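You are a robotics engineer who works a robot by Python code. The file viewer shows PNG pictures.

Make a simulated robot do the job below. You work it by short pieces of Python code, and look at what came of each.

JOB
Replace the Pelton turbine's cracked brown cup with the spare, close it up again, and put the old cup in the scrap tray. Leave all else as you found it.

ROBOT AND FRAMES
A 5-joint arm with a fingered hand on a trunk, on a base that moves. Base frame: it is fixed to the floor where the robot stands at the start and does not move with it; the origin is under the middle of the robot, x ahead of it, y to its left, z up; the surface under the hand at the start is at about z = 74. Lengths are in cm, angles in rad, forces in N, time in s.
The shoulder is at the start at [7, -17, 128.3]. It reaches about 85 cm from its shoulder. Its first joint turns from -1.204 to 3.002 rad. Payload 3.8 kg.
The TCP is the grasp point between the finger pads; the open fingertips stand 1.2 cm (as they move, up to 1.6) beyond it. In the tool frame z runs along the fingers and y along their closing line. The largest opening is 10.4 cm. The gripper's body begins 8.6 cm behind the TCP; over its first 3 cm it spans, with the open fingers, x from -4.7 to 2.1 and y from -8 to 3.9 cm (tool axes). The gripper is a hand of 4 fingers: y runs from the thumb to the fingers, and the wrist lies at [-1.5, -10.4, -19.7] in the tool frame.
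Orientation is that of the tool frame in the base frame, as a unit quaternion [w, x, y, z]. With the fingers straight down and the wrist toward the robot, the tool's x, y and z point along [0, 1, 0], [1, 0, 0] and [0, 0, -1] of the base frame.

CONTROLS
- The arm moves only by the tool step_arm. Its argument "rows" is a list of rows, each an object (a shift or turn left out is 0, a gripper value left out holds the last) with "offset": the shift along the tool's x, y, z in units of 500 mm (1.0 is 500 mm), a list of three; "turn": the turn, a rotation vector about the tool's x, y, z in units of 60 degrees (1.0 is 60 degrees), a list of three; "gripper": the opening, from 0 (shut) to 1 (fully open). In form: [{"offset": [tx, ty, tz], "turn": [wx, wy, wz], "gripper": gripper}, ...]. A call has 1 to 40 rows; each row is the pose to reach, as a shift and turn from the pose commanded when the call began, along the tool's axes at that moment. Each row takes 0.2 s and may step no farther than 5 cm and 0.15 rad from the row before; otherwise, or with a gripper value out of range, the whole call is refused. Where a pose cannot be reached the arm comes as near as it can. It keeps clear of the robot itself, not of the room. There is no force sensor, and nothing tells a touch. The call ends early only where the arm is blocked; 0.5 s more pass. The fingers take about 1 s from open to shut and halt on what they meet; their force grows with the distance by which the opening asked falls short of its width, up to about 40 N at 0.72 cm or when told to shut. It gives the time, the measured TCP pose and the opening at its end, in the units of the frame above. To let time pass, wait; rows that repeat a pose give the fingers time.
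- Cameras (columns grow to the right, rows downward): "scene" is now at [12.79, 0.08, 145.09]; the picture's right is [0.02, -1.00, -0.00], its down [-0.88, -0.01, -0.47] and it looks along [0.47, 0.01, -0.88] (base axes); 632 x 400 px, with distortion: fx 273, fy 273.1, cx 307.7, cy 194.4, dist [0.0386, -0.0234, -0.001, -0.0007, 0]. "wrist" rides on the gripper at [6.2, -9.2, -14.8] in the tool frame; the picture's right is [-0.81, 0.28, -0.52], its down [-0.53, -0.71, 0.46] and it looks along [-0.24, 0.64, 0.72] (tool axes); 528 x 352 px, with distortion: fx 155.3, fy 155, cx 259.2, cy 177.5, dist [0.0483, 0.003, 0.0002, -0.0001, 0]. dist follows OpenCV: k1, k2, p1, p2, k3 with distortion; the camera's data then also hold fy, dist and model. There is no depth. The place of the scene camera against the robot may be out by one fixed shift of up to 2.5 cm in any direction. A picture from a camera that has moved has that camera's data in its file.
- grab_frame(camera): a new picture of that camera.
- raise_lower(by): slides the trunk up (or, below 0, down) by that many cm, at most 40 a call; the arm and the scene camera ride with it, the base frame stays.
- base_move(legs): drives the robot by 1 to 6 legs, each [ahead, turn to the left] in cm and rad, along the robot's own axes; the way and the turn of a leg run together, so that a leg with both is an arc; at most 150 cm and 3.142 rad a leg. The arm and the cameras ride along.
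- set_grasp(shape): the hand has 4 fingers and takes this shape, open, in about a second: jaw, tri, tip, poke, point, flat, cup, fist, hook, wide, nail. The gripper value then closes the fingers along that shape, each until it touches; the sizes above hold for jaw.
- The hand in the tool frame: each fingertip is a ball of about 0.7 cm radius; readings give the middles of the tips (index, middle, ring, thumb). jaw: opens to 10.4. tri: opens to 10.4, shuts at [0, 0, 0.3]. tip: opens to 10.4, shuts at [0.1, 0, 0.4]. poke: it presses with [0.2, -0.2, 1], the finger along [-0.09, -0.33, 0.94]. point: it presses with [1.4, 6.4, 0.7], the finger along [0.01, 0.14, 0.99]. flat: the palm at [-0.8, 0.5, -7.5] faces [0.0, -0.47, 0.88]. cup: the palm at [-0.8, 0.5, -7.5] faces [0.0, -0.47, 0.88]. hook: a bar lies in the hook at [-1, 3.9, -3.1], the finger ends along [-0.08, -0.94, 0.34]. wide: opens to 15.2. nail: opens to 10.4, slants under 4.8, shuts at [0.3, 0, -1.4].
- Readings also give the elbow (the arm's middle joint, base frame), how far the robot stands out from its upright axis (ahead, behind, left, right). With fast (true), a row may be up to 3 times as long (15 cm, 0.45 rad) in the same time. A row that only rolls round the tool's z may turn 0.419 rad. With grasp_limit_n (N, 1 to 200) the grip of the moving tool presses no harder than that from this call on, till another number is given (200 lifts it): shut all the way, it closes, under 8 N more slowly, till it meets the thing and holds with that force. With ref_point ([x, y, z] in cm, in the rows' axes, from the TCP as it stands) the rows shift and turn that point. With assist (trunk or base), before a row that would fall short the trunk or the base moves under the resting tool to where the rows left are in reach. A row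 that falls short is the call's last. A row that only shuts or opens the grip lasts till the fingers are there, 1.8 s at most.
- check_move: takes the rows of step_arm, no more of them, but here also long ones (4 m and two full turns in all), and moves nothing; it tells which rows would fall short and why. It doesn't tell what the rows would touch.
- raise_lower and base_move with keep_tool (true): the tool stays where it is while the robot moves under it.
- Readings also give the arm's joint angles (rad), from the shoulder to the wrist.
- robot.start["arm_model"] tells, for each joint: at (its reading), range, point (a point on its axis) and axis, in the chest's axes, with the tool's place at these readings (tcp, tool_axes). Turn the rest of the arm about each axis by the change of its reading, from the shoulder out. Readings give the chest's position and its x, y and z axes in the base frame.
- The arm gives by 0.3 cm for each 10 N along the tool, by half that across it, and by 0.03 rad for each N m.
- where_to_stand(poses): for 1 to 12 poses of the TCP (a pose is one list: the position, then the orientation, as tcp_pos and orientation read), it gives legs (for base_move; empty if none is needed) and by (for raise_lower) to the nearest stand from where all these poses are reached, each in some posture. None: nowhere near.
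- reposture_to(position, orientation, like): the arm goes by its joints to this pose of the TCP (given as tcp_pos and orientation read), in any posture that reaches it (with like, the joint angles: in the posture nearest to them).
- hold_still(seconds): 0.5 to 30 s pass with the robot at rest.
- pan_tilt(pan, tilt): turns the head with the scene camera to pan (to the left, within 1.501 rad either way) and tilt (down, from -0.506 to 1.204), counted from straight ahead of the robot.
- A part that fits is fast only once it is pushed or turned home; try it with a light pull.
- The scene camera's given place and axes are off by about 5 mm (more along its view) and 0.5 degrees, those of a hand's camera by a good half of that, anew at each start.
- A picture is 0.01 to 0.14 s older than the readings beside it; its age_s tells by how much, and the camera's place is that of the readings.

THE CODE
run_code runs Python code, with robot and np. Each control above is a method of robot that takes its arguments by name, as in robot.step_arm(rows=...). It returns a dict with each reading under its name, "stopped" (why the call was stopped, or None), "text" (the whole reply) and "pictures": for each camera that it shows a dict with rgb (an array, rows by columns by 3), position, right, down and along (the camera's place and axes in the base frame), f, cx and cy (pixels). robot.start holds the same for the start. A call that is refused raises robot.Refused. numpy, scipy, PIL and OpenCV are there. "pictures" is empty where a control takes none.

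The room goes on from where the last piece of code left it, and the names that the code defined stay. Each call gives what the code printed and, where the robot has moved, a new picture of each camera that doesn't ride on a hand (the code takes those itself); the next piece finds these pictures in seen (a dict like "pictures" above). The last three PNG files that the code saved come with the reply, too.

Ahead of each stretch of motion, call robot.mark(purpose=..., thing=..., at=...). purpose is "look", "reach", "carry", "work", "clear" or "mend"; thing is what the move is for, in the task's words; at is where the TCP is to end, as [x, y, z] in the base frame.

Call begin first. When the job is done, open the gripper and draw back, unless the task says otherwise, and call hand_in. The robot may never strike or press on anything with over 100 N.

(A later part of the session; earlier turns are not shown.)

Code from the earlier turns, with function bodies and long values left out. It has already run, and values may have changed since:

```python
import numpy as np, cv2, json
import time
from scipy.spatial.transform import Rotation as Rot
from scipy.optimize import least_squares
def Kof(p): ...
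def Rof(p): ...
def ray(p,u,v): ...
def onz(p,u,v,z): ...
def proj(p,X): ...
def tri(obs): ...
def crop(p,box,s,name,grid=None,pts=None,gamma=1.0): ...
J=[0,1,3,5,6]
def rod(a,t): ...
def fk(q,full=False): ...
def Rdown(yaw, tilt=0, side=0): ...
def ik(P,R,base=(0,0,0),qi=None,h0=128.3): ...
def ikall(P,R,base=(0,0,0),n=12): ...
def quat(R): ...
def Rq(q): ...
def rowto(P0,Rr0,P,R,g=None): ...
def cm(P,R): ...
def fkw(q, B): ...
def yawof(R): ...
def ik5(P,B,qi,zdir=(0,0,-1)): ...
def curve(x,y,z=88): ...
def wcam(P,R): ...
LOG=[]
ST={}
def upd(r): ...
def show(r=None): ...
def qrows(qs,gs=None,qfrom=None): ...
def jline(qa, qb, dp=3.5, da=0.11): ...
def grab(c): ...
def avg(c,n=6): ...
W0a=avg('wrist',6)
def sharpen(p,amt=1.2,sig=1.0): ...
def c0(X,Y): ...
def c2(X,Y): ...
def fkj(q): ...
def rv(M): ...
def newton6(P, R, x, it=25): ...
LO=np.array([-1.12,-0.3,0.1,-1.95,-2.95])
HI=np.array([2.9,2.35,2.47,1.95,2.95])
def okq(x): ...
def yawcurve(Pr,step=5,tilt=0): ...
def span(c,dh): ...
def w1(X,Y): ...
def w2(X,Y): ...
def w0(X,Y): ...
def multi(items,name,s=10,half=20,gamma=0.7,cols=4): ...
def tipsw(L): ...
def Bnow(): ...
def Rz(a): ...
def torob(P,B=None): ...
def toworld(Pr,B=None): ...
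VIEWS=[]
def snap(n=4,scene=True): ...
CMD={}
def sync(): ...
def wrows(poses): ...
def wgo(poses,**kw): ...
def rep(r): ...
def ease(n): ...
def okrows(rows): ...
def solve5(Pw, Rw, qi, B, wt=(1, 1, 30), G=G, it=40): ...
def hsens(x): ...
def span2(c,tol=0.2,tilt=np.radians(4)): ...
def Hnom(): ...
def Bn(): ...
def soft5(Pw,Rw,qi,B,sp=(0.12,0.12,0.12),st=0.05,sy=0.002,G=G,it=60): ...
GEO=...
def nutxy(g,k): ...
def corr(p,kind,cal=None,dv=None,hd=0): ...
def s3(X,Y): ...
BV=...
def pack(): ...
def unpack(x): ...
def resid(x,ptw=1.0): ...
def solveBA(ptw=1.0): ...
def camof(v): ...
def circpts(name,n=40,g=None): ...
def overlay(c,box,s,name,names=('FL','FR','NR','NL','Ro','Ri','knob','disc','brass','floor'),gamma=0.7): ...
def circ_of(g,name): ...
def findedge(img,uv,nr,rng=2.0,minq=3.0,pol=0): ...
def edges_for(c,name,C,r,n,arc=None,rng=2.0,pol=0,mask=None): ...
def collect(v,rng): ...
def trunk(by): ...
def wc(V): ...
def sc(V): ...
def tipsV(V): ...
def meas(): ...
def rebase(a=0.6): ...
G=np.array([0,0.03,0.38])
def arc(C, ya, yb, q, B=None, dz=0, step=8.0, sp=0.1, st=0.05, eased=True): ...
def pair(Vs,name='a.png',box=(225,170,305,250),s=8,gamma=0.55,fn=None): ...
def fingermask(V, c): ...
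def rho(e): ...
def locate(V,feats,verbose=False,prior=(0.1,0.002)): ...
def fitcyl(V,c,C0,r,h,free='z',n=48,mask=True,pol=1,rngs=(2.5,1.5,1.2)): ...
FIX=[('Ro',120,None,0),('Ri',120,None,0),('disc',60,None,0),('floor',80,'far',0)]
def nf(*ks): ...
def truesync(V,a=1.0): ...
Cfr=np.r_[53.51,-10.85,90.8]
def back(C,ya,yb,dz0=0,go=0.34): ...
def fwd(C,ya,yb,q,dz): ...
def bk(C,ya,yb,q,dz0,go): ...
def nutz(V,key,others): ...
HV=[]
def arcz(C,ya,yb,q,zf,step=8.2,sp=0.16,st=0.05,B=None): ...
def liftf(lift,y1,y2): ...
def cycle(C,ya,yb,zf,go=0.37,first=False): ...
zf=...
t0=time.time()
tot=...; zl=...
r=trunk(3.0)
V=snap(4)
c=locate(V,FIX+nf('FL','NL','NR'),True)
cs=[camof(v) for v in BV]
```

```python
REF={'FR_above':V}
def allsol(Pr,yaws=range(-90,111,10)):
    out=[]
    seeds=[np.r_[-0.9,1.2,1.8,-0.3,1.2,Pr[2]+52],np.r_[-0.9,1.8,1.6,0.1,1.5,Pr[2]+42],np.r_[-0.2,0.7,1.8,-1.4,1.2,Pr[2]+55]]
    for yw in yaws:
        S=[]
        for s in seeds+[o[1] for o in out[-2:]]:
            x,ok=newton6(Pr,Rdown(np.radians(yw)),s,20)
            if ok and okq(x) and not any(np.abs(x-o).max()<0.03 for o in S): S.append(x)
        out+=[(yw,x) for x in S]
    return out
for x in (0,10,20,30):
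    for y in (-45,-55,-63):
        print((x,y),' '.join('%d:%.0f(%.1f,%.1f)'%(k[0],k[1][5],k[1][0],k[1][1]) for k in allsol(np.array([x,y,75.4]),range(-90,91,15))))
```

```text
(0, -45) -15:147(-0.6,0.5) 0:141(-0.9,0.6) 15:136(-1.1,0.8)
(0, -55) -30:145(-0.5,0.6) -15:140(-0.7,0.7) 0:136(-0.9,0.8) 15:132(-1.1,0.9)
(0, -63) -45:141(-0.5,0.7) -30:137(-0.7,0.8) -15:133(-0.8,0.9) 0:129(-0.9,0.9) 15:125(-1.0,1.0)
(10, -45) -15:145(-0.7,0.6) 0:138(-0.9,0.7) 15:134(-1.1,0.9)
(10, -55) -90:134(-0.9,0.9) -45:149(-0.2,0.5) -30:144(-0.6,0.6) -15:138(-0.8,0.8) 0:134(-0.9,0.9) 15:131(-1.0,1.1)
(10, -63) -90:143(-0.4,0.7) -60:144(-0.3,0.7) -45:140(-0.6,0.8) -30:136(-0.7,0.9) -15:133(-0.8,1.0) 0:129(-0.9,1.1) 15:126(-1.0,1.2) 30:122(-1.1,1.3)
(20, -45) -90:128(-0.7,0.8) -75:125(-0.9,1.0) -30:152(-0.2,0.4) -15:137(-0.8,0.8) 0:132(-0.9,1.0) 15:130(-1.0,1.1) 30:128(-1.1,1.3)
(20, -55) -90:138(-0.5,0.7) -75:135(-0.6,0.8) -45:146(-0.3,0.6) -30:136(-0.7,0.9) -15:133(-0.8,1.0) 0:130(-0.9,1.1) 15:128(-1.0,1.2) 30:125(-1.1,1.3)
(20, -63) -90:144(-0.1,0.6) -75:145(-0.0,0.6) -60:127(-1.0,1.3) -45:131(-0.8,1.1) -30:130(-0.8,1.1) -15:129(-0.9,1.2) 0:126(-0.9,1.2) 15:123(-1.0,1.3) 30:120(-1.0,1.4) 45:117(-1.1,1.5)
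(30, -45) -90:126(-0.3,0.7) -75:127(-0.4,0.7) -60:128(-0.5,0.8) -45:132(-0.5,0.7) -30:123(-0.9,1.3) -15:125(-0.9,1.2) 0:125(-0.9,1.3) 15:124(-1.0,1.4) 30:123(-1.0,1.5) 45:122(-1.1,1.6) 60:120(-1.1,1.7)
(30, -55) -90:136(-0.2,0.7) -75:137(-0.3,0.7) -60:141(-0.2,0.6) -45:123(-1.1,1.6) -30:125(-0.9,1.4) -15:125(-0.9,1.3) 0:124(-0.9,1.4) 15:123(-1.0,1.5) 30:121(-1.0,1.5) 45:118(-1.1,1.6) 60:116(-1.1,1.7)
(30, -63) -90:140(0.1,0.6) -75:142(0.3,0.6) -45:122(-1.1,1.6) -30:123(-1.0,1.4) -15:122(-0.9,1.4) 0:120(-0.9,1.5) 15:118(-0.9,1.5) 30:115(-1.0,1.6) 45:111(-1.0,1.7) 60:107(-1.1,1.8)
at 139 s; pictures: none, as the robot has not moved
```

```python
from scipy.optimize import minimize
ZT=74.15
WORLD=dict(cover=True,extra=[])   # extra: spheres (x,y,z,r)
HS=np.array([[0.85,2.4,0.3,0.9],[-0.85,2.4,0.3,0.9],[0,-2.5,0.3,0.95],[0.9,3.6,-2.8,1.3],[-1.0,3.6,-2.8,1.3],[-0.5,3.3,-6,2.0],[0,-3.6,-2.8,1.5],[0,-4.6,-6.2,2.3],[-2.6,1,-5.2,1.9],
    [-1.2,-0.5,-10,4.0],[-1.3,-5,-13,4.3],[-1.5,-10.4,-19.7,5.0],[6.3,-9.2,-15,3.5],[2.5,-9.5,-17,3.0]])
def spheres(q,B,held=None):
    p,r,pts=fk(q,True); Rb=Rz(B[2]); o=np.array([B[0],B[1],B[3]])
    H=HS if held is None else np.vstack([HS,held])
    X=H[:,:3]@r.T+p; el,wr=pts[2],pts[3]
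    X=np.vstack([X,[el+(wr-el)*s for s in (0,0.25,0.5,0.75)]]); rad=np.r_[H[:,3],7,6.5,6,5.5]
    return X@Rb.T+o,rad
def sdbox(U,lo,hi):
    c=(np.array(lo)+hi)/2; d=np.abs(U-c)-(np.array(hi)-c); return np.linalg.norm(np.maximum(d,0),axis=1)+np.minimum(d.max(1),0)
def toT(X): return (X-[GEO['cx'],GEO['cy'],0])@Rz(GEO['ang'])
def sdf(X):
    U=toT(X); ds=[sdbox(U,[-23,-63,68],[42,54,ZT]),sdbox(U,[-13,-13,70],[13,13,79.8]),sdbox(U,[-11,-21.5,70],[-4,-10,85]),sdbox(U,[-16,-11,70],[-12,-7,79]),
       sdbox(U,[23,8,70],[43,54,82]),sdbox(U,[27,8,70],[43,54,90]),sdbox(U,[32,8,70],[43,54,101.5]),41-U[:,0],sdbox(U,[37,-40,98],[50,100,200])]
    if WORLD['cover']:
        ds.append(sdbox(U,[-12.7,-12.7,70],[12.7,12.7,89.8])); ds.append(sdbox(U,[-1.6,-1.6,80],[1.6,1.6,92.1]))
    else:
        rr=np.hypot(U[:,0],U[:,1]); ds.append(sdbox(np.c_[rr,0*rr,U[:,2]],[10.7,-1,70],[11.4,1,89.35])); ds.append(sdbox(np.c_[rr,0*rr,U[:,2]],[-9,-1,70],[8.6,1,84.6])); ds.append(sdbox(np.c_[rr,0*rr,U[:,2]],[-2,-1,70],[1.3,1,WORLD.get('zc',87.4)]))
    A=np.abs(U[:,:2])-GEO['half']; rr=np.hypot(A[:,0],A[:,1]); ds.append(sdbox(np.c_[rr,0*rr,U[:,2]],[-2,-1,70],[1.25,1,91.3]))
    for e in WORLD['extra']: ds.append(np.linalg.norm(X-e[:3],axis=1)-e[3])
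    for lo,hi in WORLD.get('boxes',[]): ds.append(sdbox(X,lo,hi))
    return np.min(ds,0)
def clear(q,B,held=None):
    X,rad=spheres(q,B,held); return sdf(X)-rad
def bez(C,s):
    s=np.array(s)[:,None]; return (1-s)**3*C[0]+3*s*(1-s)**2*C[1]+3*s*s*(1-s)*C[2]+s**3*C[3]
def plan(qa,qb,B,held=None,want=3.0,wtilt=0.0,init=None):
    s=np.linspace(0,1,25); ca=clear(qa,B,held); cb=clear(qb,B,held); pa=fk(qa)[0]; pb=fk(qb)[0]
    def res(x):
        C=np.array([qa,x[:5],x[5:],qb]); Q=bez(C,s); out=[]; Ps=[]; SX=[]
        for q in Q:
            X,rad=spheres(q,B,held); SX.append(X); p,r=fk(q); Ps.append(p)
            if wtilt: out.append(wtilt*r[:2,2])
        Ps=np.array(Ps); cl=sdf(np.vstack(SX)).reshape(len(Q),-1)-rad
        need=np.minimum(want,np.minimum(ca[None]+0.35*np.linalg.norm(Ps-pa,axis=1)[:,None],cb[None]+0.35*np.linalg.norm(Ps-pb,axis=1)[:,None]))
        out+=[3*np.maximum(need-cl,0).ravel(),(np.diff(Q,axis=0)*8).ravel(),(np.diff(Ps,axis=0)*0.35).ravel(),50*np.maximum(LO-Q,0).ravel(),50*np.maximum(Q-HI,0).ravel()]
        return np.concatenate(out)
    x0=np.r_[qa+(qb-qa)/3,qa+2*(qb-qa)/3]+(0 if init is None else np.r_[init,init])
    sol=least_squares(res,x0,max_nfev=40); return np.array([qa,sol.x[:5],sol.x[5:],qb])
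def sample(C,dp=3.6,da=0.125):
    s=np.linspace(0,1,201); Q=bez(C,s); F=[fk(q) for q in Q]
    d=np.r_[0,np.cumsum([max(np.linalg.norm(F[i+1][0]-F[i][0])/dp,np.linalg.norm(rv(F[i+1][1]@F[i][1].T))/da,np.abs(Q[i+1]-Q[i]).max()/0.2) for i in range(200)])]
    n=max(2,int(np.ceil(d[-1]*1.3))); u=np.linspace(0,1,n+1)[1:]; u=0.4*u+0.6*(3*u**2-2*u**3)
    return bez(C,np.interp(u*d[-1],d,s))
def pathposes(Q,B,g=None):
    out=[]
    for i,q in enumerate(Q):
        P,R=fkw(q,B); out.append((P,R) if g is None else (P,R,float(np.interp(i,[0,len(Q)-1],g)) if np.ndim(g) else g))
    return out
def report(Q,B,held=None,every=2):
    for i,q in enumerate(Q):
        if i%every==0 or i==len(Q)-1:
            P,R=fkw(q,B); cl=clear(q,B,held); print(i,P.round(1),'tilt %.0f yaw %.0f'%(np.degrees(np.arccos(-R[2,2])),np.degrees(yawof(R))),q.round(2),'clear %.1f (%d)'%(cl.min(),cl.argmin()))
NUTH=np.array([[0,0,0.4,1.35]])
B=Bn(); SPOT=dict(FR=np.array([42,-50.]))
qs,e=ik5(np.r_[SPOT['FR'],ZT+1.25+2.0],B,np.array([-0.9,1.1,1.6,0,1.1])); print(qs,e,np.degrees(yawof(fkw(qs,B)[1])),torob(np.r_[SPOT['FR'],0]))
t0=time.time(); C=plan(ST['q'],qs,B,NUTH); Q=sample(C); report(Q,B,NUTH); print(time.time()-t0)
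poses=pathposes(Q,B); print(okrows(wrows(poses))[1])
```

```text
[-0.982  1.061  1.35  -0.514  2.205] 1.4893361592153072e-14 -45.49638306795895 [ 10.034 -64.315   0.   ]
0 [ 54.2 -11.3  95. ] tilt 4 yaw 80 [-0.94  1.95  1.81  0.21  1.21] clear 2.0 (14)
2 [ 55.6 -12.1  95.4] tilt 3 yaw 74 [-0.9   1.89  1.78  0.2   1.27] clear 2.5 (14)
4 [ 56.8 -13.7  94.9] tilt 2 yaw 64 [-0.88  1.81  1.75  0.18  1.35] clear 3.1 (14)
6 [ 57.1 -16.3  93.3] tilt 3 yaw 53 [-0.88  1.72  1.71  0.13  1.45] clear 3.1 (0)
8 [ 56.4 -20.   90.6] tilt 5 yaw 40 [-0.91  1.63  1.68  0.05  1.56] clear 4.5 (0)
10 [ 54.7 -24.7  87.4] tilt 6 yaw 26 [-0.96  1.54  1.64 -0.03  1.67] clear 8.6 (3)
12 [ 52.3 -30.1  84.4] tilt 7 yaw 12 [-1.01  1.45  1.6  -0.13  1.78] clear 8.5 (14)
14 [ 49.5 -35.6  82. ] tilt 7 yaw -2 [-1.05  1.36  1.55 -0.23  1.89] clear 6.1 (14)
16 [ 46.9 -40.7  80.4] tilt 7 yaw -15 [-1.06  1.28  1.5  -0.32  1.98] clear 4.5 (14)
18 [ 44.8 -44.9  79.3] tilt 5 yaw -26 [-1.06  1.2   1.45 -0.4   2.07] clear 3.4 (14)
20 [ 43.3 -47.8  78.4] tilt 3 yaw -36 [-1.03  1.13  1.4  -0.46  2.14] clear 2.5 (14)
22 [ 42.3 -49.5  77.7] tilt 1 yaw -43 [-1.    1.08  1.36 -0.5   2.19] clear 1.8 (14)
code38:57: RuntimeWarning: invalid value encountered in arccos
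  P,R=fkw(q,B); cl=clear(q,B,held); print(i,P.round(1),'tilt %.0f yaw %.0f'%(np.degrees(np.arccos(-R[2,2])),np.degrees(yawof(R))),q.round(2),'clear %.1f (%d)'%(cl.min(),cl.argmin()))
23 [ 42.  -50.   77.4] tilt nan yaw -45 [-0.98  1.06  1.35 -0.51  2.21] clear 1.5 (14)
2.5031790733337402
every row is in reach
fingertips at the last pose, as now bent (base frame): [[43.7, -50.5, 77.0], [42.3, -51.7, 76.9], [39.8, -51.4, 83.9], [40.8, -48.8, 77.1]]
at 139 s; pictures: scene
```

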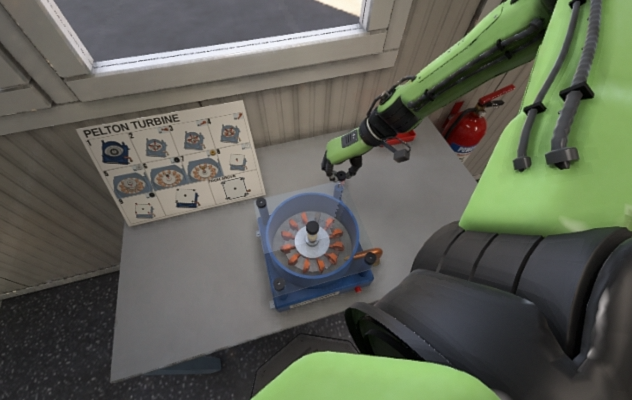

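```python
def spotq(P,B,qfrom,zdir=(0,0,-1),show=False):
    rs=np.random.RandomState(0); S=[]
    seeds=[np.array(s) for s in ([-0.9,1.1,1.4,0,1.0],[-0.8,0.9,1.4,-0.2,1.1],[-1.0,1.2,1.4,0.3,0.9],[-0.9,1.5,1.8,-0.1,1.4],[-0.95,1.9,1.9,0.3,1.2],[-0.95,1.9,2.1,-0.6,2.0],[-0.6,0.7,1.5,-0.6,1.1],[0.1,0.2,1.7,-1.2,0.3],[-0.3,0.7,1.7,-1.4,1.6],[-0.9,0.7,1.6,-0.1,0.7])]
    for s in seeds:
        q,e=ik5(np.array(P,float),B,s,zdir)
        if e<0.01 and okq(q) and not any(np.abs(q-o).max()<0.02 for o in S): S.append(q)
    S.sort(key=lambda q:np.linalg.norm(q-qfrom))
    if show:
        for q in S: print('  sol',q,'yaw(robot) %.0f'%np.degrees(yawof(fk(q)[1])))
    return S
def report(Q,B,held=None,every=2):
    for i,q in enumerate(Q):
        if i%every==0 or i==len(Q)-1:
            P,R=fkw(q,B); cl=clear(q,B,held); print(i,P.round(1),'tilt %.0f yaw %.0f'%(np.degrees(np.arccos(min(1,-R[2,2]))),np.degrees(yawof(R))),q.round(2),'clear %.1f (%d)'%(cl.min(),cl.argmin()))
S=spotq(np.r_[SPOT['FR'],ZT+1.25+2.0],B,ST['q'],show=True)
C=plan(ST['q'],S[0],B,NUTH,want=4); Q=sample(C); report(Q,B,NUTH)
poses=pathposes(Q,B); ok,t=okrows(wrows(poses)); print(t)
if ok and min(clear(q,B,NUTH).min() for q in Q)>1.2:
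    robot.mark(purpose='carry',thing='far right thumb nut, to the table',at=[42,-50,75.4])
    r=wgo(poses); rep(r); V=snap(3); crop(wc(V),(130,100,400,330),4,'a.png',20,gamma=0.7)
```

```text
sol [-0.837  0.993  0.845  0.534  1.201] yaw(robot) -15
  sol [-0.982  1.061  1.35  -0.514  2.205] yaw(robot) -77
0 [ 54.5 -11.5  95.2] tilt 4 yaw 81 [-0.93  1.94  1.79  0.24  1.19] clear 2.1 (14)
2 [ 56.5 -13.3  95.7] tilt 4 yaw 75 [-0.88  1.83  1.71  0.31  1.21] clear 3.4 (14)
4 [ 57.5 -17.3  94.5] tilt 8 yaw 65 [-0.85  1.67  1.59  0.4   1.24] clear 4.5 (0)
6 [ 56.3 -22.6  91.3] tilt 10 yaw 56 [-0.86  1.52  1.47  0.47  1.24] clear 6.7 (0)
8 [ 53.9 -28.   87.8] tilt 10 yaw 48 [-0.89  1.4   1.37  0.5   1.24] clear 11.0 (3)
10 [ 51.  -33.4  84.7] tilt 8 yaw 41 [-0.92  1.3   1.27  0.52  1.23] clear 8.8 (14)
12 [ 48.  -38.8  82.2] tilt 6 yaw 34 [-0.93  1.21  1.16  0.53  1.22] clear 6.3 (14)
14 [ 45.4 -43.6  80.2] tilt 4 yaw 27 [-0.92  1.12  1.05  0.53  1.21] clear 4.3 (14)
16 [ 43.3 -47.5  78.6] tilt 1 yaw 21 [-0.88  1.05  0.94  0.53  1.2 ] clear 2.7 (14)
18 [ 42.  -50.   77.4] tilt 0 yaw 16 [-0.84  0.99  0.85  0.53  1.2 ] clear 1.5 (14)
every row is in reach
fingertips at the last pose, as now bent (base frame): [[43.2, -48.8, 77.0], [43.6, -50.5, 76.9], [42.1, -52.6, 83.9], [40.3, -50.5, 77.1]]
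t 143.4 P [ 42.03 -50.16  77.37] yaw 15.5 err [ 0.03 -0.16 -0.03] [-0.002  0.001 -0.003] q [-0.838  0.997  0.841  0.534  1.203] h 133.56 g 1.61
at 143 s; pictures: scene, a.png
```

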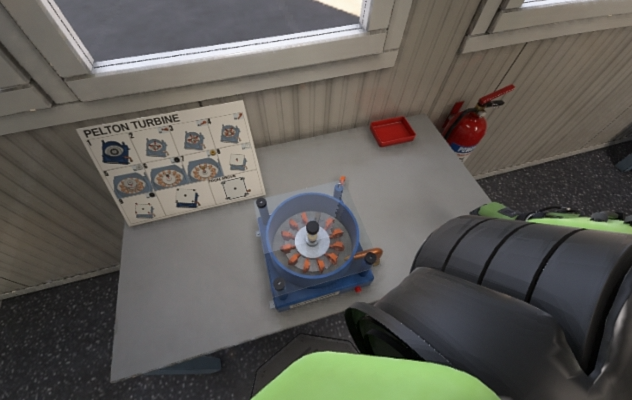

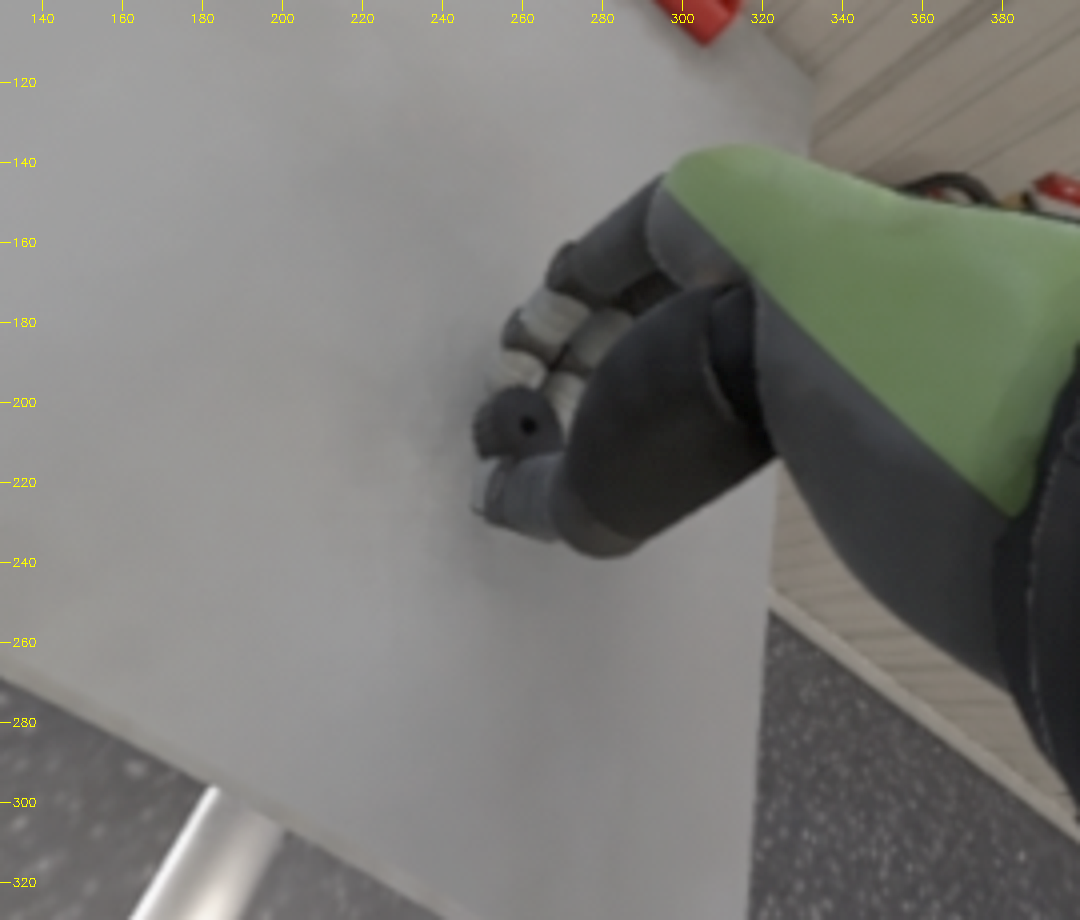

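```python
rebase(0.6); Va=VIEWS[-1]
r=trunk(-2.15); rep(r); print(meas()[0]-CMD['P'],ST['tips'])
V=snap(3,scene=False); pair([Va,V],box=(235,185,285,235),s=12,gamma=0.7)
```

```text
t 144.3 P [ 41.93 -50.08  75.21] yaw 15.7 err [-0.097  0.032 -0.03 ] [-0.004 -0.001  0.001] q [-0.836  0.995  0.84   0.534  1.201] h 131.58 g 1.64
[-0.163 -0.02   0.033] [[ 0.9   1.43  0.41]
 [-0.8   1.39  0.44]
 [-2.53 -0.5  -6.5 ]
 [-0.01 -1.75  0.3 ]]
at 144 s; pictures: scene, a.png
```

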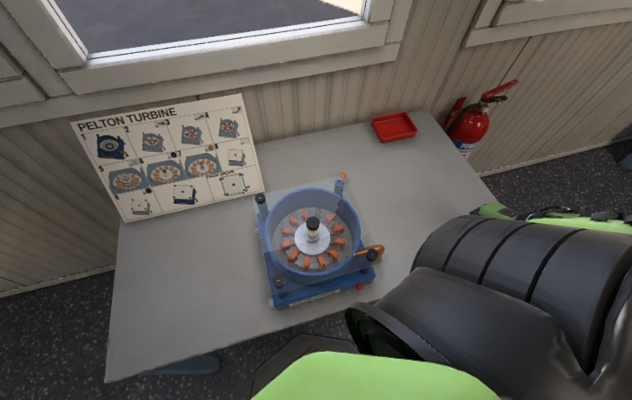

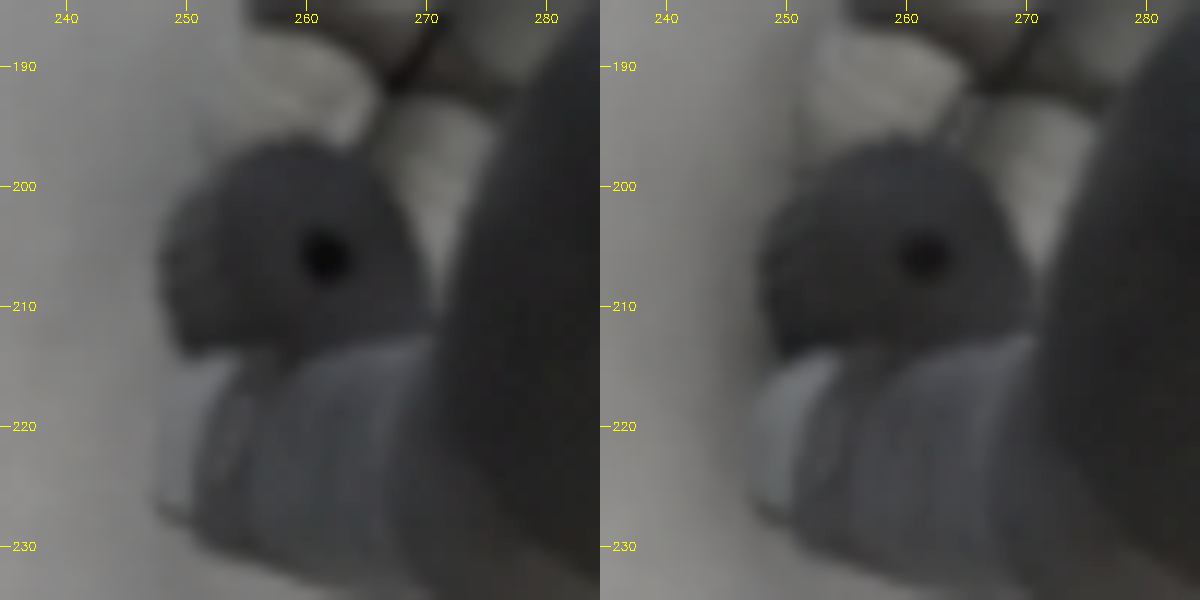

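```python
robot.mark(purpose='clear',thing='far right thumb nut',at=[42,-50,80])
Vb=V
r=wgo([(CMD['P'],CMD['R'],0.42)]); rep(r)
V=snap(4,scene=False); pair([Vb,V],box=(235,185,285,235),s=12,gamma=0.7)
c=wc(V); print(fitcyl(V,c,[42,-50.1,75.55],GEO['rn'],GEO['hn'],'xyz'),fitcyl(V,c,[42,-50.1,75.55],GEO['rn'],GEO['hn'],'xy'))
PLACED={'FR':dict(P=CMD['P'].copy(),R=CMD['R'].copy(),q=ST['q'].copy(),B=Bn(),V=V)}
# stand for the far left nut
Cfl=np.r_[nutxy(GEO,'FL'),90.8]
for hd in (48,51,54,57,60):
    Pr=torob(Cfl+[0,0,0.38],[0,0,np.radians(hd),0]); c_=yawcurve(Pr); print(hd,Pr,span2(c_,0.15,np.radians(4)),span2(c_,0.15,np.radians(6)))
```

```text
t 145.8 P [ 41.92 -50.05  75.2 ] yaw 15.7 err [-0.107  0.062 -0.04 ] [-0.004 -0.001  0.001] q [-0.836  0.995  0.84   0.536  1.201] h 131.58 g 4.46
(array([ 41.836, -50.069,  75.622]), 35, np.float64(0.44)) (array([ 41.884, -50.084,  75.55 ]), 35, np.float64(0.47))
48 [ 40.735 -30.649  91.18 ] (-10, 60, np.float64(126.6125702459662)) (-10, 75, np.float64(126.46263899426738))
51 [ 39.075 -32.739  91.18 ] (-15, 60, np.float64(129.26504460463724)) (-15, 75, np.float64(129.2103053577801))
54 [ 37.308 -34.739  91.18 ] (5, 55, np.float64(131.68748508138094)) (-20, 70, np.float64(131.66237089438437))
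57 [ 35.439 -36.644  91.18 ] (0, 50, np.float64(133.7570728983291)) (-5, 70, np.float64(133.6048353680788))
60 [ 33.473 -38.449  91.18 ] (-10, 50, np.float64(135.55752702545146)) (-15, 65, np.float64(135.40059864894374))
at 146 s; pictures: scene, a.png
```

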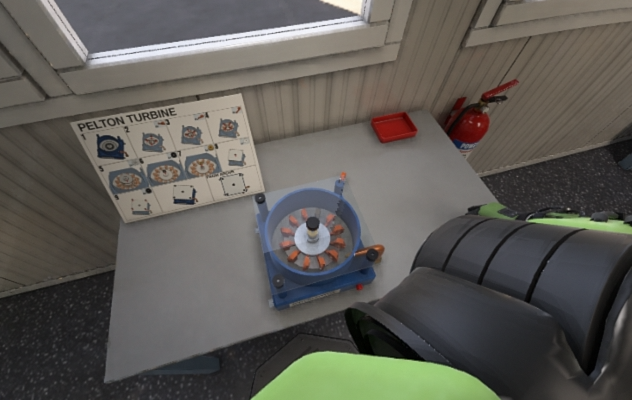

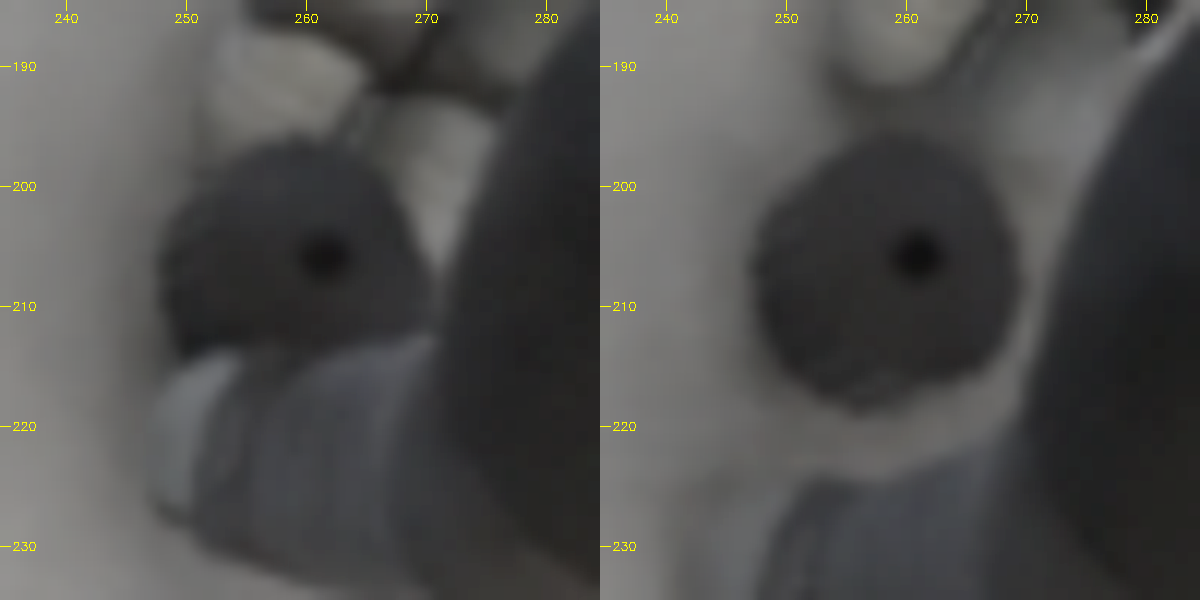

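```python
PLACED['FR']['C']=np.array([41.87,-50.08,75.57]); ZT=74.05
def setextra():
    WORLD['extra']=[np.r_[v['C'][:2],v['C'][2]-v.get('hh',0.8),v.get('rad',1.3)] for k,v in PLACED.items() if v.get('on',True)]
def strokeplan(C,B,tmax=6.0,lift=0.4,ylim=(-30,110),hoff=-0.05):
    Pr=torob(np.array(C)+[0,0,G[2]],B); cv=[(y,x) for y,x in yawcurve(Pr) if okq(x)]
    hump=[(x[5],y,x) for (y0,x0),(y,x),(y2,x2) in zip(cv,cv[1:],cv[2:]) if x[5]>=x0[5] and x[5]>=x2[5]]
    if hump: h,yh,xh=max(hump,key=lambda k:-abs(k[1]-30))
    else:
        k=int(np.argmin([np.linalg.norm(hsens(x)[3:5]) for y,x in cv])); yh,xh=cv[k]; h=xh[5]
    Bs=np.array([B[0],B[1],B[2],h+hoff]); ends=[]
    for sg in (-1,1):
        q=xh[:5]; y=yh; last=(y,q)
        while ylim[0]<=y+2*sg<=ylim[1]:
            y+=2*sg; dz=lift*np.clip((y-yh-5)/25,0,1); Rw=Rdown(B[2]+np.radians(y))
            q,P,R,e=soft5(np.array(C)+[0,0,dz],Rw,q,Bs,sp=(0.16,)*3,G=G)
            if np.degrees(np.linalg.norm(rv(R@Rw.T)))>(tmax if sg>0 or y>yh-45 else tmax-1) or not okq(q) or np.linalg.norm(e)>0.17: break
            last=(y,q)
        ends.append(last)
    return dict(h=Bs[3],ya=ends[0][0],yb=ends[1][0],qa=ends[0][1],qb=ends[1][1],yh=yh,qh=xh[:5],zf=liftf(lift,yh+5,yh+30))
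for hd in (50,52,54):
    sp_=strokeplan(Cfl,[0,0,np.radians(hd),0]); print(hd,{k:v for k,v in sp_.items() if k!='zf'})
```

```text
50 {'h': np.float64(128.6671407060035), 'ya': -22, 'yb': 72, 'qa': array([-1.109,  2.283,  2.311, -1.026,  2.624]), 'qb': array([-0.956,  2.144,  1.883,  0.313,  1.032]), 'yh': 30, 'qh': array([-0.883,  1.904,  2.073, -0.178,  1.489])}
52 {'h': np.float64(130.2727325585346), 'ya': -18, 'yb': 74, 'qa': array([-1.113,  2.209,  2.262, -0.929,  2.475]), 'qb': array([-1.001,  2.115,  1.845,  0.345,  0.959]), 'yh': 30, 'qh': array([-0.906,  1.837,  2.037, -0.149,  1.419])}
54 {'h': np.float64(131.78296237861954), 'ya': -14, 'yb': 72, 'qa': array([-1.11 ,  2.12 ,  2.206, -0.812,  2.321]), 'qb': array([-1.03 ,  2.059,  1.825,  0.335,  0.928]), 'yh': 30, 'qh': array([-0.927,  1.775,  2.   , -0.117,  1.353])}
at 146 s; pictures: none, as the robot has not moved
```

```python
def afterbase():
    p,r=meas(); CMD['P']=p; CMD['R']=r
def basemove(legs):
    r=upd(robot.base_move(legs=legs))
    if r['stopped']: print('!!',r['stopped'],r['text'].split('clock')[0])
    afterbase(); print('base',Bnow(),np.degrees(Bnow()[2])); return r
def goq(qb,g=None,held=None,want=4.0,minclear=0.8,verbose=True,wtilt=0.0,init=None,dry=False,**kw):
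    B=Bn(); C=plan(ST['q'],qb,B,held,want,wtilt,init); Q=sample(C)
    if verbose: report(Q,B,held,3)
    poses=pathposes(Q,B,g); ok,t=okrows(wrows(poses)); mc=min(clear(q,B,held).min() for q in Q)
    if not ok or mc<minclear or dry: print('NOT RUN',mc,t); return None
    r=wgo(poses,**kw); rep(r); return r
setextra()
r=trunk(2.3)
robot.mark(purpose='reach',thing='far left thumb nut of the cover',at=[50.0,9.8,91.2])
basemove([[0,float(np.radians(51.3)-Bnow()[2])]])
SP=strokeplan(Cfl,Bn()); print({k:v for k,v in SP.items() if k!='zf'},Hnom())
r=goq(SP['qa'],g=0.42)
if r:
    V=snap(4); c=locate(V,FIX+nf('FL','NL','NR'),True); crop(c,(0,0,528,352),3,'a.png',20,pts=proj(c,circpts('FL',14)[1]),gamma=0.7)
```

```text
base [  0.01   -0.19    0.891 133.69 ] 51.039541989163546
{'h': np.float64(129.33671949229844), 'ya': -20, 'yb': 72, 'qa': array([-1.109,  2.251,  2.289, -0.982,  2.553]), 'qb': array([-0.972,  2.125,  1.87 ,  0.32 ,  1.01 ]), 'yh': 30, 'qh': array([-0.893,  1.876,  2.058, -0.166,  1.46 ])} 133.8
0 [ 57.4 -32.4  78.4] tilt 1 yaw 36 [-0.85  1.03  0.87  0.51  1.24] clear 3.1 (2)
3 [ 60.9 -28.1  81. ] tilt 2 yaw 36 [-0.91  1.16  1.02  0.38  1.38] clear 5.7 (1)
6 [ 63.9 -20.2  83.6] tilt 2 yaw 35 [-0.93  1.31  1.24  0.18  1.54] clear 7.8 (12)
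9 [ 64.9 -10.6  86.8] tilt 1 yaw 34 [-0.93  1.47  1.49 -0.07  1.71] clear 3.8 (7)
12 [63.2 -1.2 90.9] tilt 3 yaw 33 [-0.92  1.64  1.76 -0.36  1.91] clear 5.2 (6)
15 [58.8  5.9 95. ] tilt 4 yaw 31 [-0.94  1.86  2.04 -0.67  2.14] clear 4.9 (2)
18 [52.8  9.4 96.6] tilt 3 yaw 31 [-1.03  2.12  2.24 -0.92  2.42] clear 3.9 (2)
20 [50.   9.7 95.6] tilt 1 yaw 31 [-1.11  2.25  2.29 -0.98  2.55] clear 3.3 (2)
NOT RUN 3.1085276143105913 would fall short: row 12, 13, 14, 15, 16, 17, 18, 19 (row 12: the arm can't take that pose from this posture; short by 3.5 cm and 0.017 rad; another posture of the arm reaches the last pose; with assist the robot looks for a place from which the rows are in reach)
fingertips at the last pose, as now bent (base frame): [[52.0, 12.1, 95.4], [52.9, 10.5, 95.4], [50.6, 7.2, 101.2], [47.4, 8.3, 95.4]]
at 148 s; pictures: scene
```

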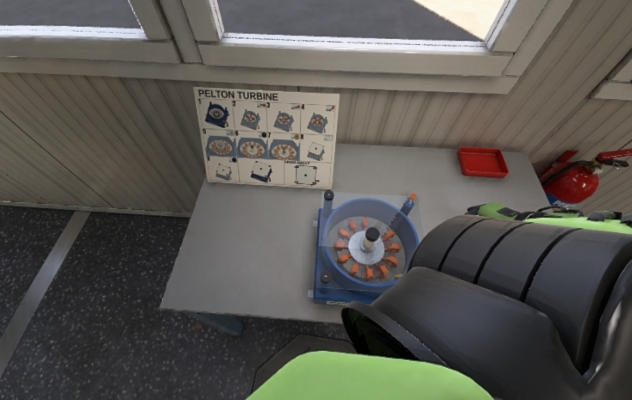

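```python
import re, ast
def cmdpose(n=4):
    rs=np.random.RandomState(len(LOG)); data=[]
    offs=[np.array(o,float) for o in ((0,0,0),(90,0,0),(0,90,0),(0,0,-90),(-90,0,0),(0,-90,0))]
    for o in offs[:n]:
        o=o+rs.uniform(-1,1,3)
        t=robot.check_move(rows=[dict(offset=(o/50).tolist())])['text']
        T=np.array(ast.literal_eval(re.search(r'\(base frame\): (\[\[.*\]\])',t).group(1))); data.append((o,T))
    A=np.vstack([ST['tips']+o for o,T in data]); Bm=np.vstack([T for o,T in data])
    R=Rot.align_vectors(Bm-Bm.mean(0),A-A.mean(0))[0].as_matrix(); P=Bm.mean(0)-R@A.mean(0)
    return P,R,np.std(A@R.T+P-Bm)
t0=time.time(); P,R,sd=cmdpose(); print(time.time()-t0,P,sd,'CMD',CMD['P'],rv(R@CMD['R'].T),'reading',ST['P'],rv(R@ST['R'].T),'fk',fkw(ST['q'],Bnow())[0])
P,R,sd=cmdpose(6); print(P,sd,rv(R@ST['R'].T))
def smin(q):
    Jm=fkj(q)[2][:,:5].copy(); Jm[3:]*=20; return np.linalg.svd(Jm)[1][-1]
B=Bn(); C=plan(ST['q'],SP['qa'],B,None,4); Q=sample(C); print([round(smin(q),2) for q in Q])
```

```text
2.1957383155822754 [ 56.551 -32.77   77.549] 0.03784803083901449 CMD [ 56.55  -32.904  77.502] [0.002 0.001 0.001] reading [ 56.58 -32.81  77.48] [0.002 0.001 0.001] fk [ 56.506 -33.045  77.534]
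[ 56.542 -32.762  77.531] 0.03862122515058266 [0.002 0.001 0.001]
[np.float64(7.29), np.float64(7.51), np.float64(7.74), np.float64(7.95), np.float64(8.12), np.float64(8.25), np.float64(8.31), np.float64(8.26), np.float64(8.02), np.float64(7.5), np.float64(6.81), np.float64(6.14), np.float64(5.58), np.float64(5.16), np.float64(4.87), np.float64(4.71), np.float64(4.65), np.float64(4.72), np.float64(4.91), np.float64(5.16), np.float64(5.41)]
at 148 s; pictures: scene
```

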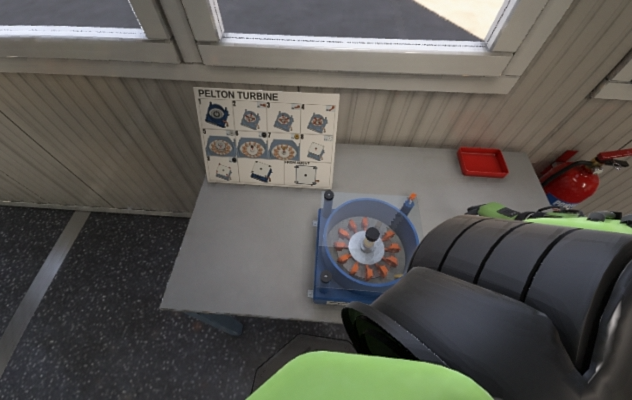

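```python
E=[];seenq=set()
for L in LOG:
    key=tuple(L['joint angles'])+tuple(L['tcp_pos'])
    if key in seenq: continue
    seenq.add(key)
    q=np.array(L['joint angles'])[J]; p,r=fk(q); ca=np.array(L['chest axes']).T
    E.append(np.r_[ca.T@(ca@p+L['chest position']-np.array(L['tcp_pos'])),ca.T@rv(ca@r@Rq(L['orientation']).T)*100,q,L['chest position'],L['robot x, y, heading']])
E=np.array(E); print(E[:,:6].mean(0),E[:,:6].std(0)); print(E[:,[0,1,2,3,4,5,7,11,12,13]].round(2))
def csync(n=4):
    P,R,sd=cmdpose(n); CMD['P']=P; CMD['R']=R
csync(6)
poses=pathposes(Q,B,0.42); print(okrows(wrows(poses))[1])
```

```text
[-0.033  0.014  0.03   0.005 -0.014 -0.001] [0.114 0.087 0.085 0.155 0.125 0.132]
[[ -0.03   0.     0.12   0.16   0.15   0.01   1.96  -0.05  -0.06 128.3 ]
 [ -0.01   0.21  -0.01   0.08   0.08   0.06   1.96   0.     0.1  127.73]
 [ -0.09  -0.     0.16   0.16  -0.09   0.04   1.96  -0.01  -0.06  96.69]
 [ -0.12  -0.01   0.08   0.36   0.11  -0.01   1.96  -0.01  -0.07  96.69]
 [ -0.06  -0.1    0.12   0.05  -0.12  -0.27   1.96  -0.14  -0.01 133.59]
 [ -0.14   0.15   0.02  -0.26   0.1   -0.03   1.96  -0.1    0.02 133.59]
 [ -0.15   0.15   0.02  -0.25   0.08  -0.06   1.96  -0.12  -0.01 133.59]
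 [ -0.16   0.18  -0.05   0.06   0.17  -0.04   1.92  -0.11   0.01 133.62]
 [ -0.07  -0.01  -0.04   0.13   0.15  -0.04   1.91   0.    -0.01 133.41]
 [  0.19  -0.06   0.04  -0.13  -0.13  -0.05   2.1    0.13   0.03 133.64]
 [  0.12   0.07   0.02  -0.11  -0.13  -0.13   2.1   -0.01   0.1  130.73]
 [  0.04   0.04   0.03  -0.12   0.13  -0.2    2.11   0.08   0.   130.66]
 [ -0.14   0.06  -0.01   0.3   -0.03  -0.08   1.96   0.07   0.12 130.56]
 [ -0.15  -0.06  -0.05   0.04  -0.25  -0.34   2.11  -0.02   0.   130.67]
 [  0.2    0.04  -0.02   0.01  -0.17   0.06   1.95   0.33   0.07 130.55]
 [  0.01   0.06   0.16  -0.05   0.13   0.1    2.1    0.08  -0.05 130.74]
 [  0.13  -0.06  -0.03  -0.01  -0.28  -0.06   1.96   0.31   0.01 130.56]
 [  0.13  -0.05  -0.04   0.12  -0.14   0.08   1.96   0.36   0.04 130.56]
 [  0.01  -0.07   0.01  -0.17   0.1    0.01   1.95   0.33  -0.03 130.55]
 [  0.     0.01  -0.02  -0.04  -0.21   0.1    1.96   0.29   0.03 130.63]
 [ -0.07  -0.06  -0.15   0.08  -0.02  -0.18   1.96   0.29  -0.07 130.39]
 [ -0.03   0.05   0.03  -0.1   -0.04   0.12   1.97   0.21  -0.02 130.47]
 [ -0.08  -0.09   0.06   0.1    0.04  -0.03   1.96   0.26   0.01 130.62]
 [  0.04   0.08   0.07  -0.03  -0.08  -0.13   1.96   0.19   0.   130.49]
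 [  0.11   0.16  -0.1   -0.09   0.09  -0.02   1.97   0.24   0.05 130.54]
 [  0.01  -0.07   0.14  -0.21   0.01   0.19   1.96   0.32   0.01 130.61]
 [  0.1    0.11   0.07   0.08  -0.03   0.29   1.96   0.34   0.06 130.62]
 [  0.04   0.05   0.09   0.08   0.18   0.17   1.96   0.31   0.05 130.62]
 [ -0.1    0.06   0.13  -0.19  -0.01   0.21   1.96   0.2   -0.07 130.72]
 [ -0.08   0.08   0.15  -0.17   0.02   0.04   1.98   0.07   0.03 130.75]
 [  0.02  -0.14  -0.17   0.16   0.    -0.02   1.98   0.19  -0.11 133.56]
 [ -0.01  -0.06   0.01  -0.31   0.12   0.24   1.     0.16  -0.08 133.56]
 [ -0.21  -0.01   0.14   0.09  -0.04  -0.09   1.    -0.13  -0.09 131.58]
 [ -0.2   -0.     0.17   0.21  -0.15   0.03   1.    -0.14  -0.09 131.58]
 [ -0.24  -0.13  -0.08   0.06  -0.19  -0.04   1.     0.04  -0.19 133.69]
 [ -0.2   -0.07   0.03   0.1   -0.07   0.02   1.     0.01  -0.19 133.69]]
would fall short: row 12, 13, 14, 15, 16 (row 12: the arm can't take that pose from this posture; short by 3.5 cm and 0.017 rad; another posture of the arm reaches the last pose; with assist the robot looks for a place from which the rows are in reach)
fingertips at the last pose, as now bent (base frame): [[52.0, 12.0, 95.3], [52.9, 10.4, 95.3], [50.6, 7.1, 101.1], [47.5, 8.2, 95.3]]
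at 148 s; pictures: scene
```

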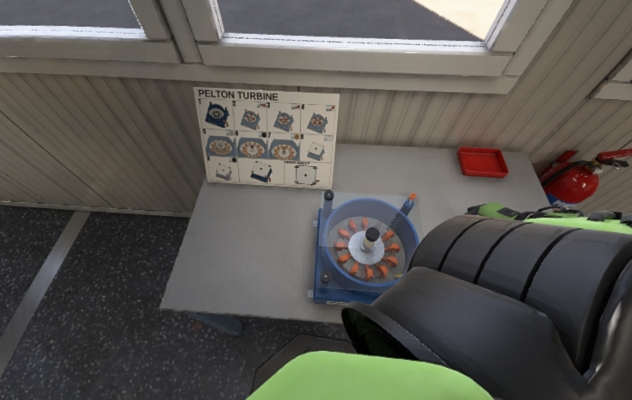

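```python
BASE=dict(i0=len(LOG)-1,extra=[])
def Bn():
    est=[];hs=[];seen_=set()
    for L in LOG[BASE['i0']:]:
        key=tuple(L['chest position'])
        if key in seen_ or L.get('loaded'): continue
        seen_.add(key); q=np.array(L['joint angles'])[J]; ca=np.array(L['chest axes']).T
        est+=[L['chest position'][:2],(np.array(L['tcp_pos'])-ca@fk(q)[0])[:2],L['robot x, y, heading'][:2]]; hs.append(np.arctan2(ca[1,0],ca[0,0]))
    e=np.mean(est+BASE['extra'],0); return np.array([e[0],e[1],np.median(hs),Hnom()])
def afterbase():
    BASE['i0']=len(LOG)-1; csync(6); BASE['extra']=[(CMD['P']-ST['cax'].T@fk(ST['q'])[0])[:2]]
def tryrows(poses,blend=True):
    # accept as is, or with a small shift that fades out at both ends
    n=len(poses); w=np.sin(np.pi*(np.arange(n)+1)/(n+0.0))**0.5 if blend else np.ones(n); w=np.nan_to_num(w); t0_=None
    for dz in (0,0.12,-0.12,0.22,-0.22):
        ps=[(p[0]+[0,0,dz*k],)+tuple(p[1:]) for p,k in zip(poses,w)]
        ok,t=okrows(wrows(ps)); t0_=t0_ or t
        if ok:
            if dz: print('shifted',dz)
            return ps
    print(t0_); return None
def goq(qb,g=None,held=None,want=4.0,minclear=0.8,verbose=True,wtilt=0.0,init=None,dry=False,tail=[],dp=3.4,da=0.125,**kw):
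    B=Bn(); C=plan(ST['q'],qb,B,held,want,wtilt,init); Q=sample(C,dp,da)
    if verbose: report(Q,B,held,3)
    mc=min(clear(q,B,held).min() for q in Q); poses=tryrows(pathposes(Q,B,g))
    if poses is None or mc<minclear or dry: print('NOT RUN',mc); return None
    r=wgo(poses+tail,**kw); rep(r); return r
afterbase(); print(Bn())
SP=strokeplan(Cfl,Bn()); print({k:v for k,v in SP.items() if k!='zf'},Hnom())
r=goq(SP['qa'],g=0.42)
if r:
    V=snap(4); c=locate(V,FIX+nf('FL','NL','NR'),True); crop(c,(0,0,528,352),3,'a.png',20,pts=proj(c,circpts('FL',14)[1]),gamma=0.7)
    print('cmd',cmdpose()[0],CMD['P'])
```

```text
[  0.022  -0.045   0.891 133.8  ]
{'h': np.float64(129.47393127610266), 'ya': -20, 'yb': 74, 'qa': array([-1.112,  2.248,  2.287, -0.981,  2.55 ]), 'qb': array([-0.982,  2.136,  1.86 ,  0.338,  0.985]), 'yh': 30, 'qh': array([-0.895,  1.87 ,  2.056, -0.165,  1.454])} 133.8
0 [ 57.4 -32.4  78.4] tilt 1 yaw 36 [-0.86  1.03  0.87  0.51  1.23] clear 3.1 (0)
3 [ 60.7 -28.3  80.9] tilt 2 yaw 36 [-0.91  1.15  1.02  0.39  1.37] clear 5.5 (1)
6 [ 63.7 -21.   83.3] tilt 2 yaw 35 [-0.93  1.29  1.22  0.2   1.52] clear 8.0 (1)
9 [ 65.  -11.9  86.3] tilt 1 yaw 34 [-0.93  1.44  1.45 -0.04  1.69] clear 3.9 (7)
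12 [63.9 -2.7 90.2] tilt 2 yaw 33 [-0.92  1.61  1.71 -0.32  1.87] clear 5.2 (6)
15 [60.2  4.7 94.3] tilt 4 yaw 31 [-0.93  1.8   1.98 -0.62  2.09] clear 5.2 (2)
18 [54.5  9.  96.7] tilt 4 yaw 30 [-1.    2.05  2.2  -0.88  2.35] clear 4.3 (2)
21 [50.   9.7 95.5] tilt 1 yaw 31 [-1.11  2.25  2.29 -0.98  2.55] clear 3.1 (2)
shifted -0.12
!! None 
t 151.1 P [64.78 -7.73 87.9 ] yaw 33.9 err [ 14.774 -17.474  -7.603] [0.004 0.012 0.05 ] q [-0.934  1.522  1.569 -0.166  1.773] h 133.86 g 4.26
n 3 mad 0.09 dv [-0.     0.021  0.004 -0.    -0.     0.   ] TCP [64.78  -7.708 87.904]
cmd [64.91  -7.625 87.58 ] [50.006  9.744 95.503]
at 151 s; pictures: scene, a.png
```

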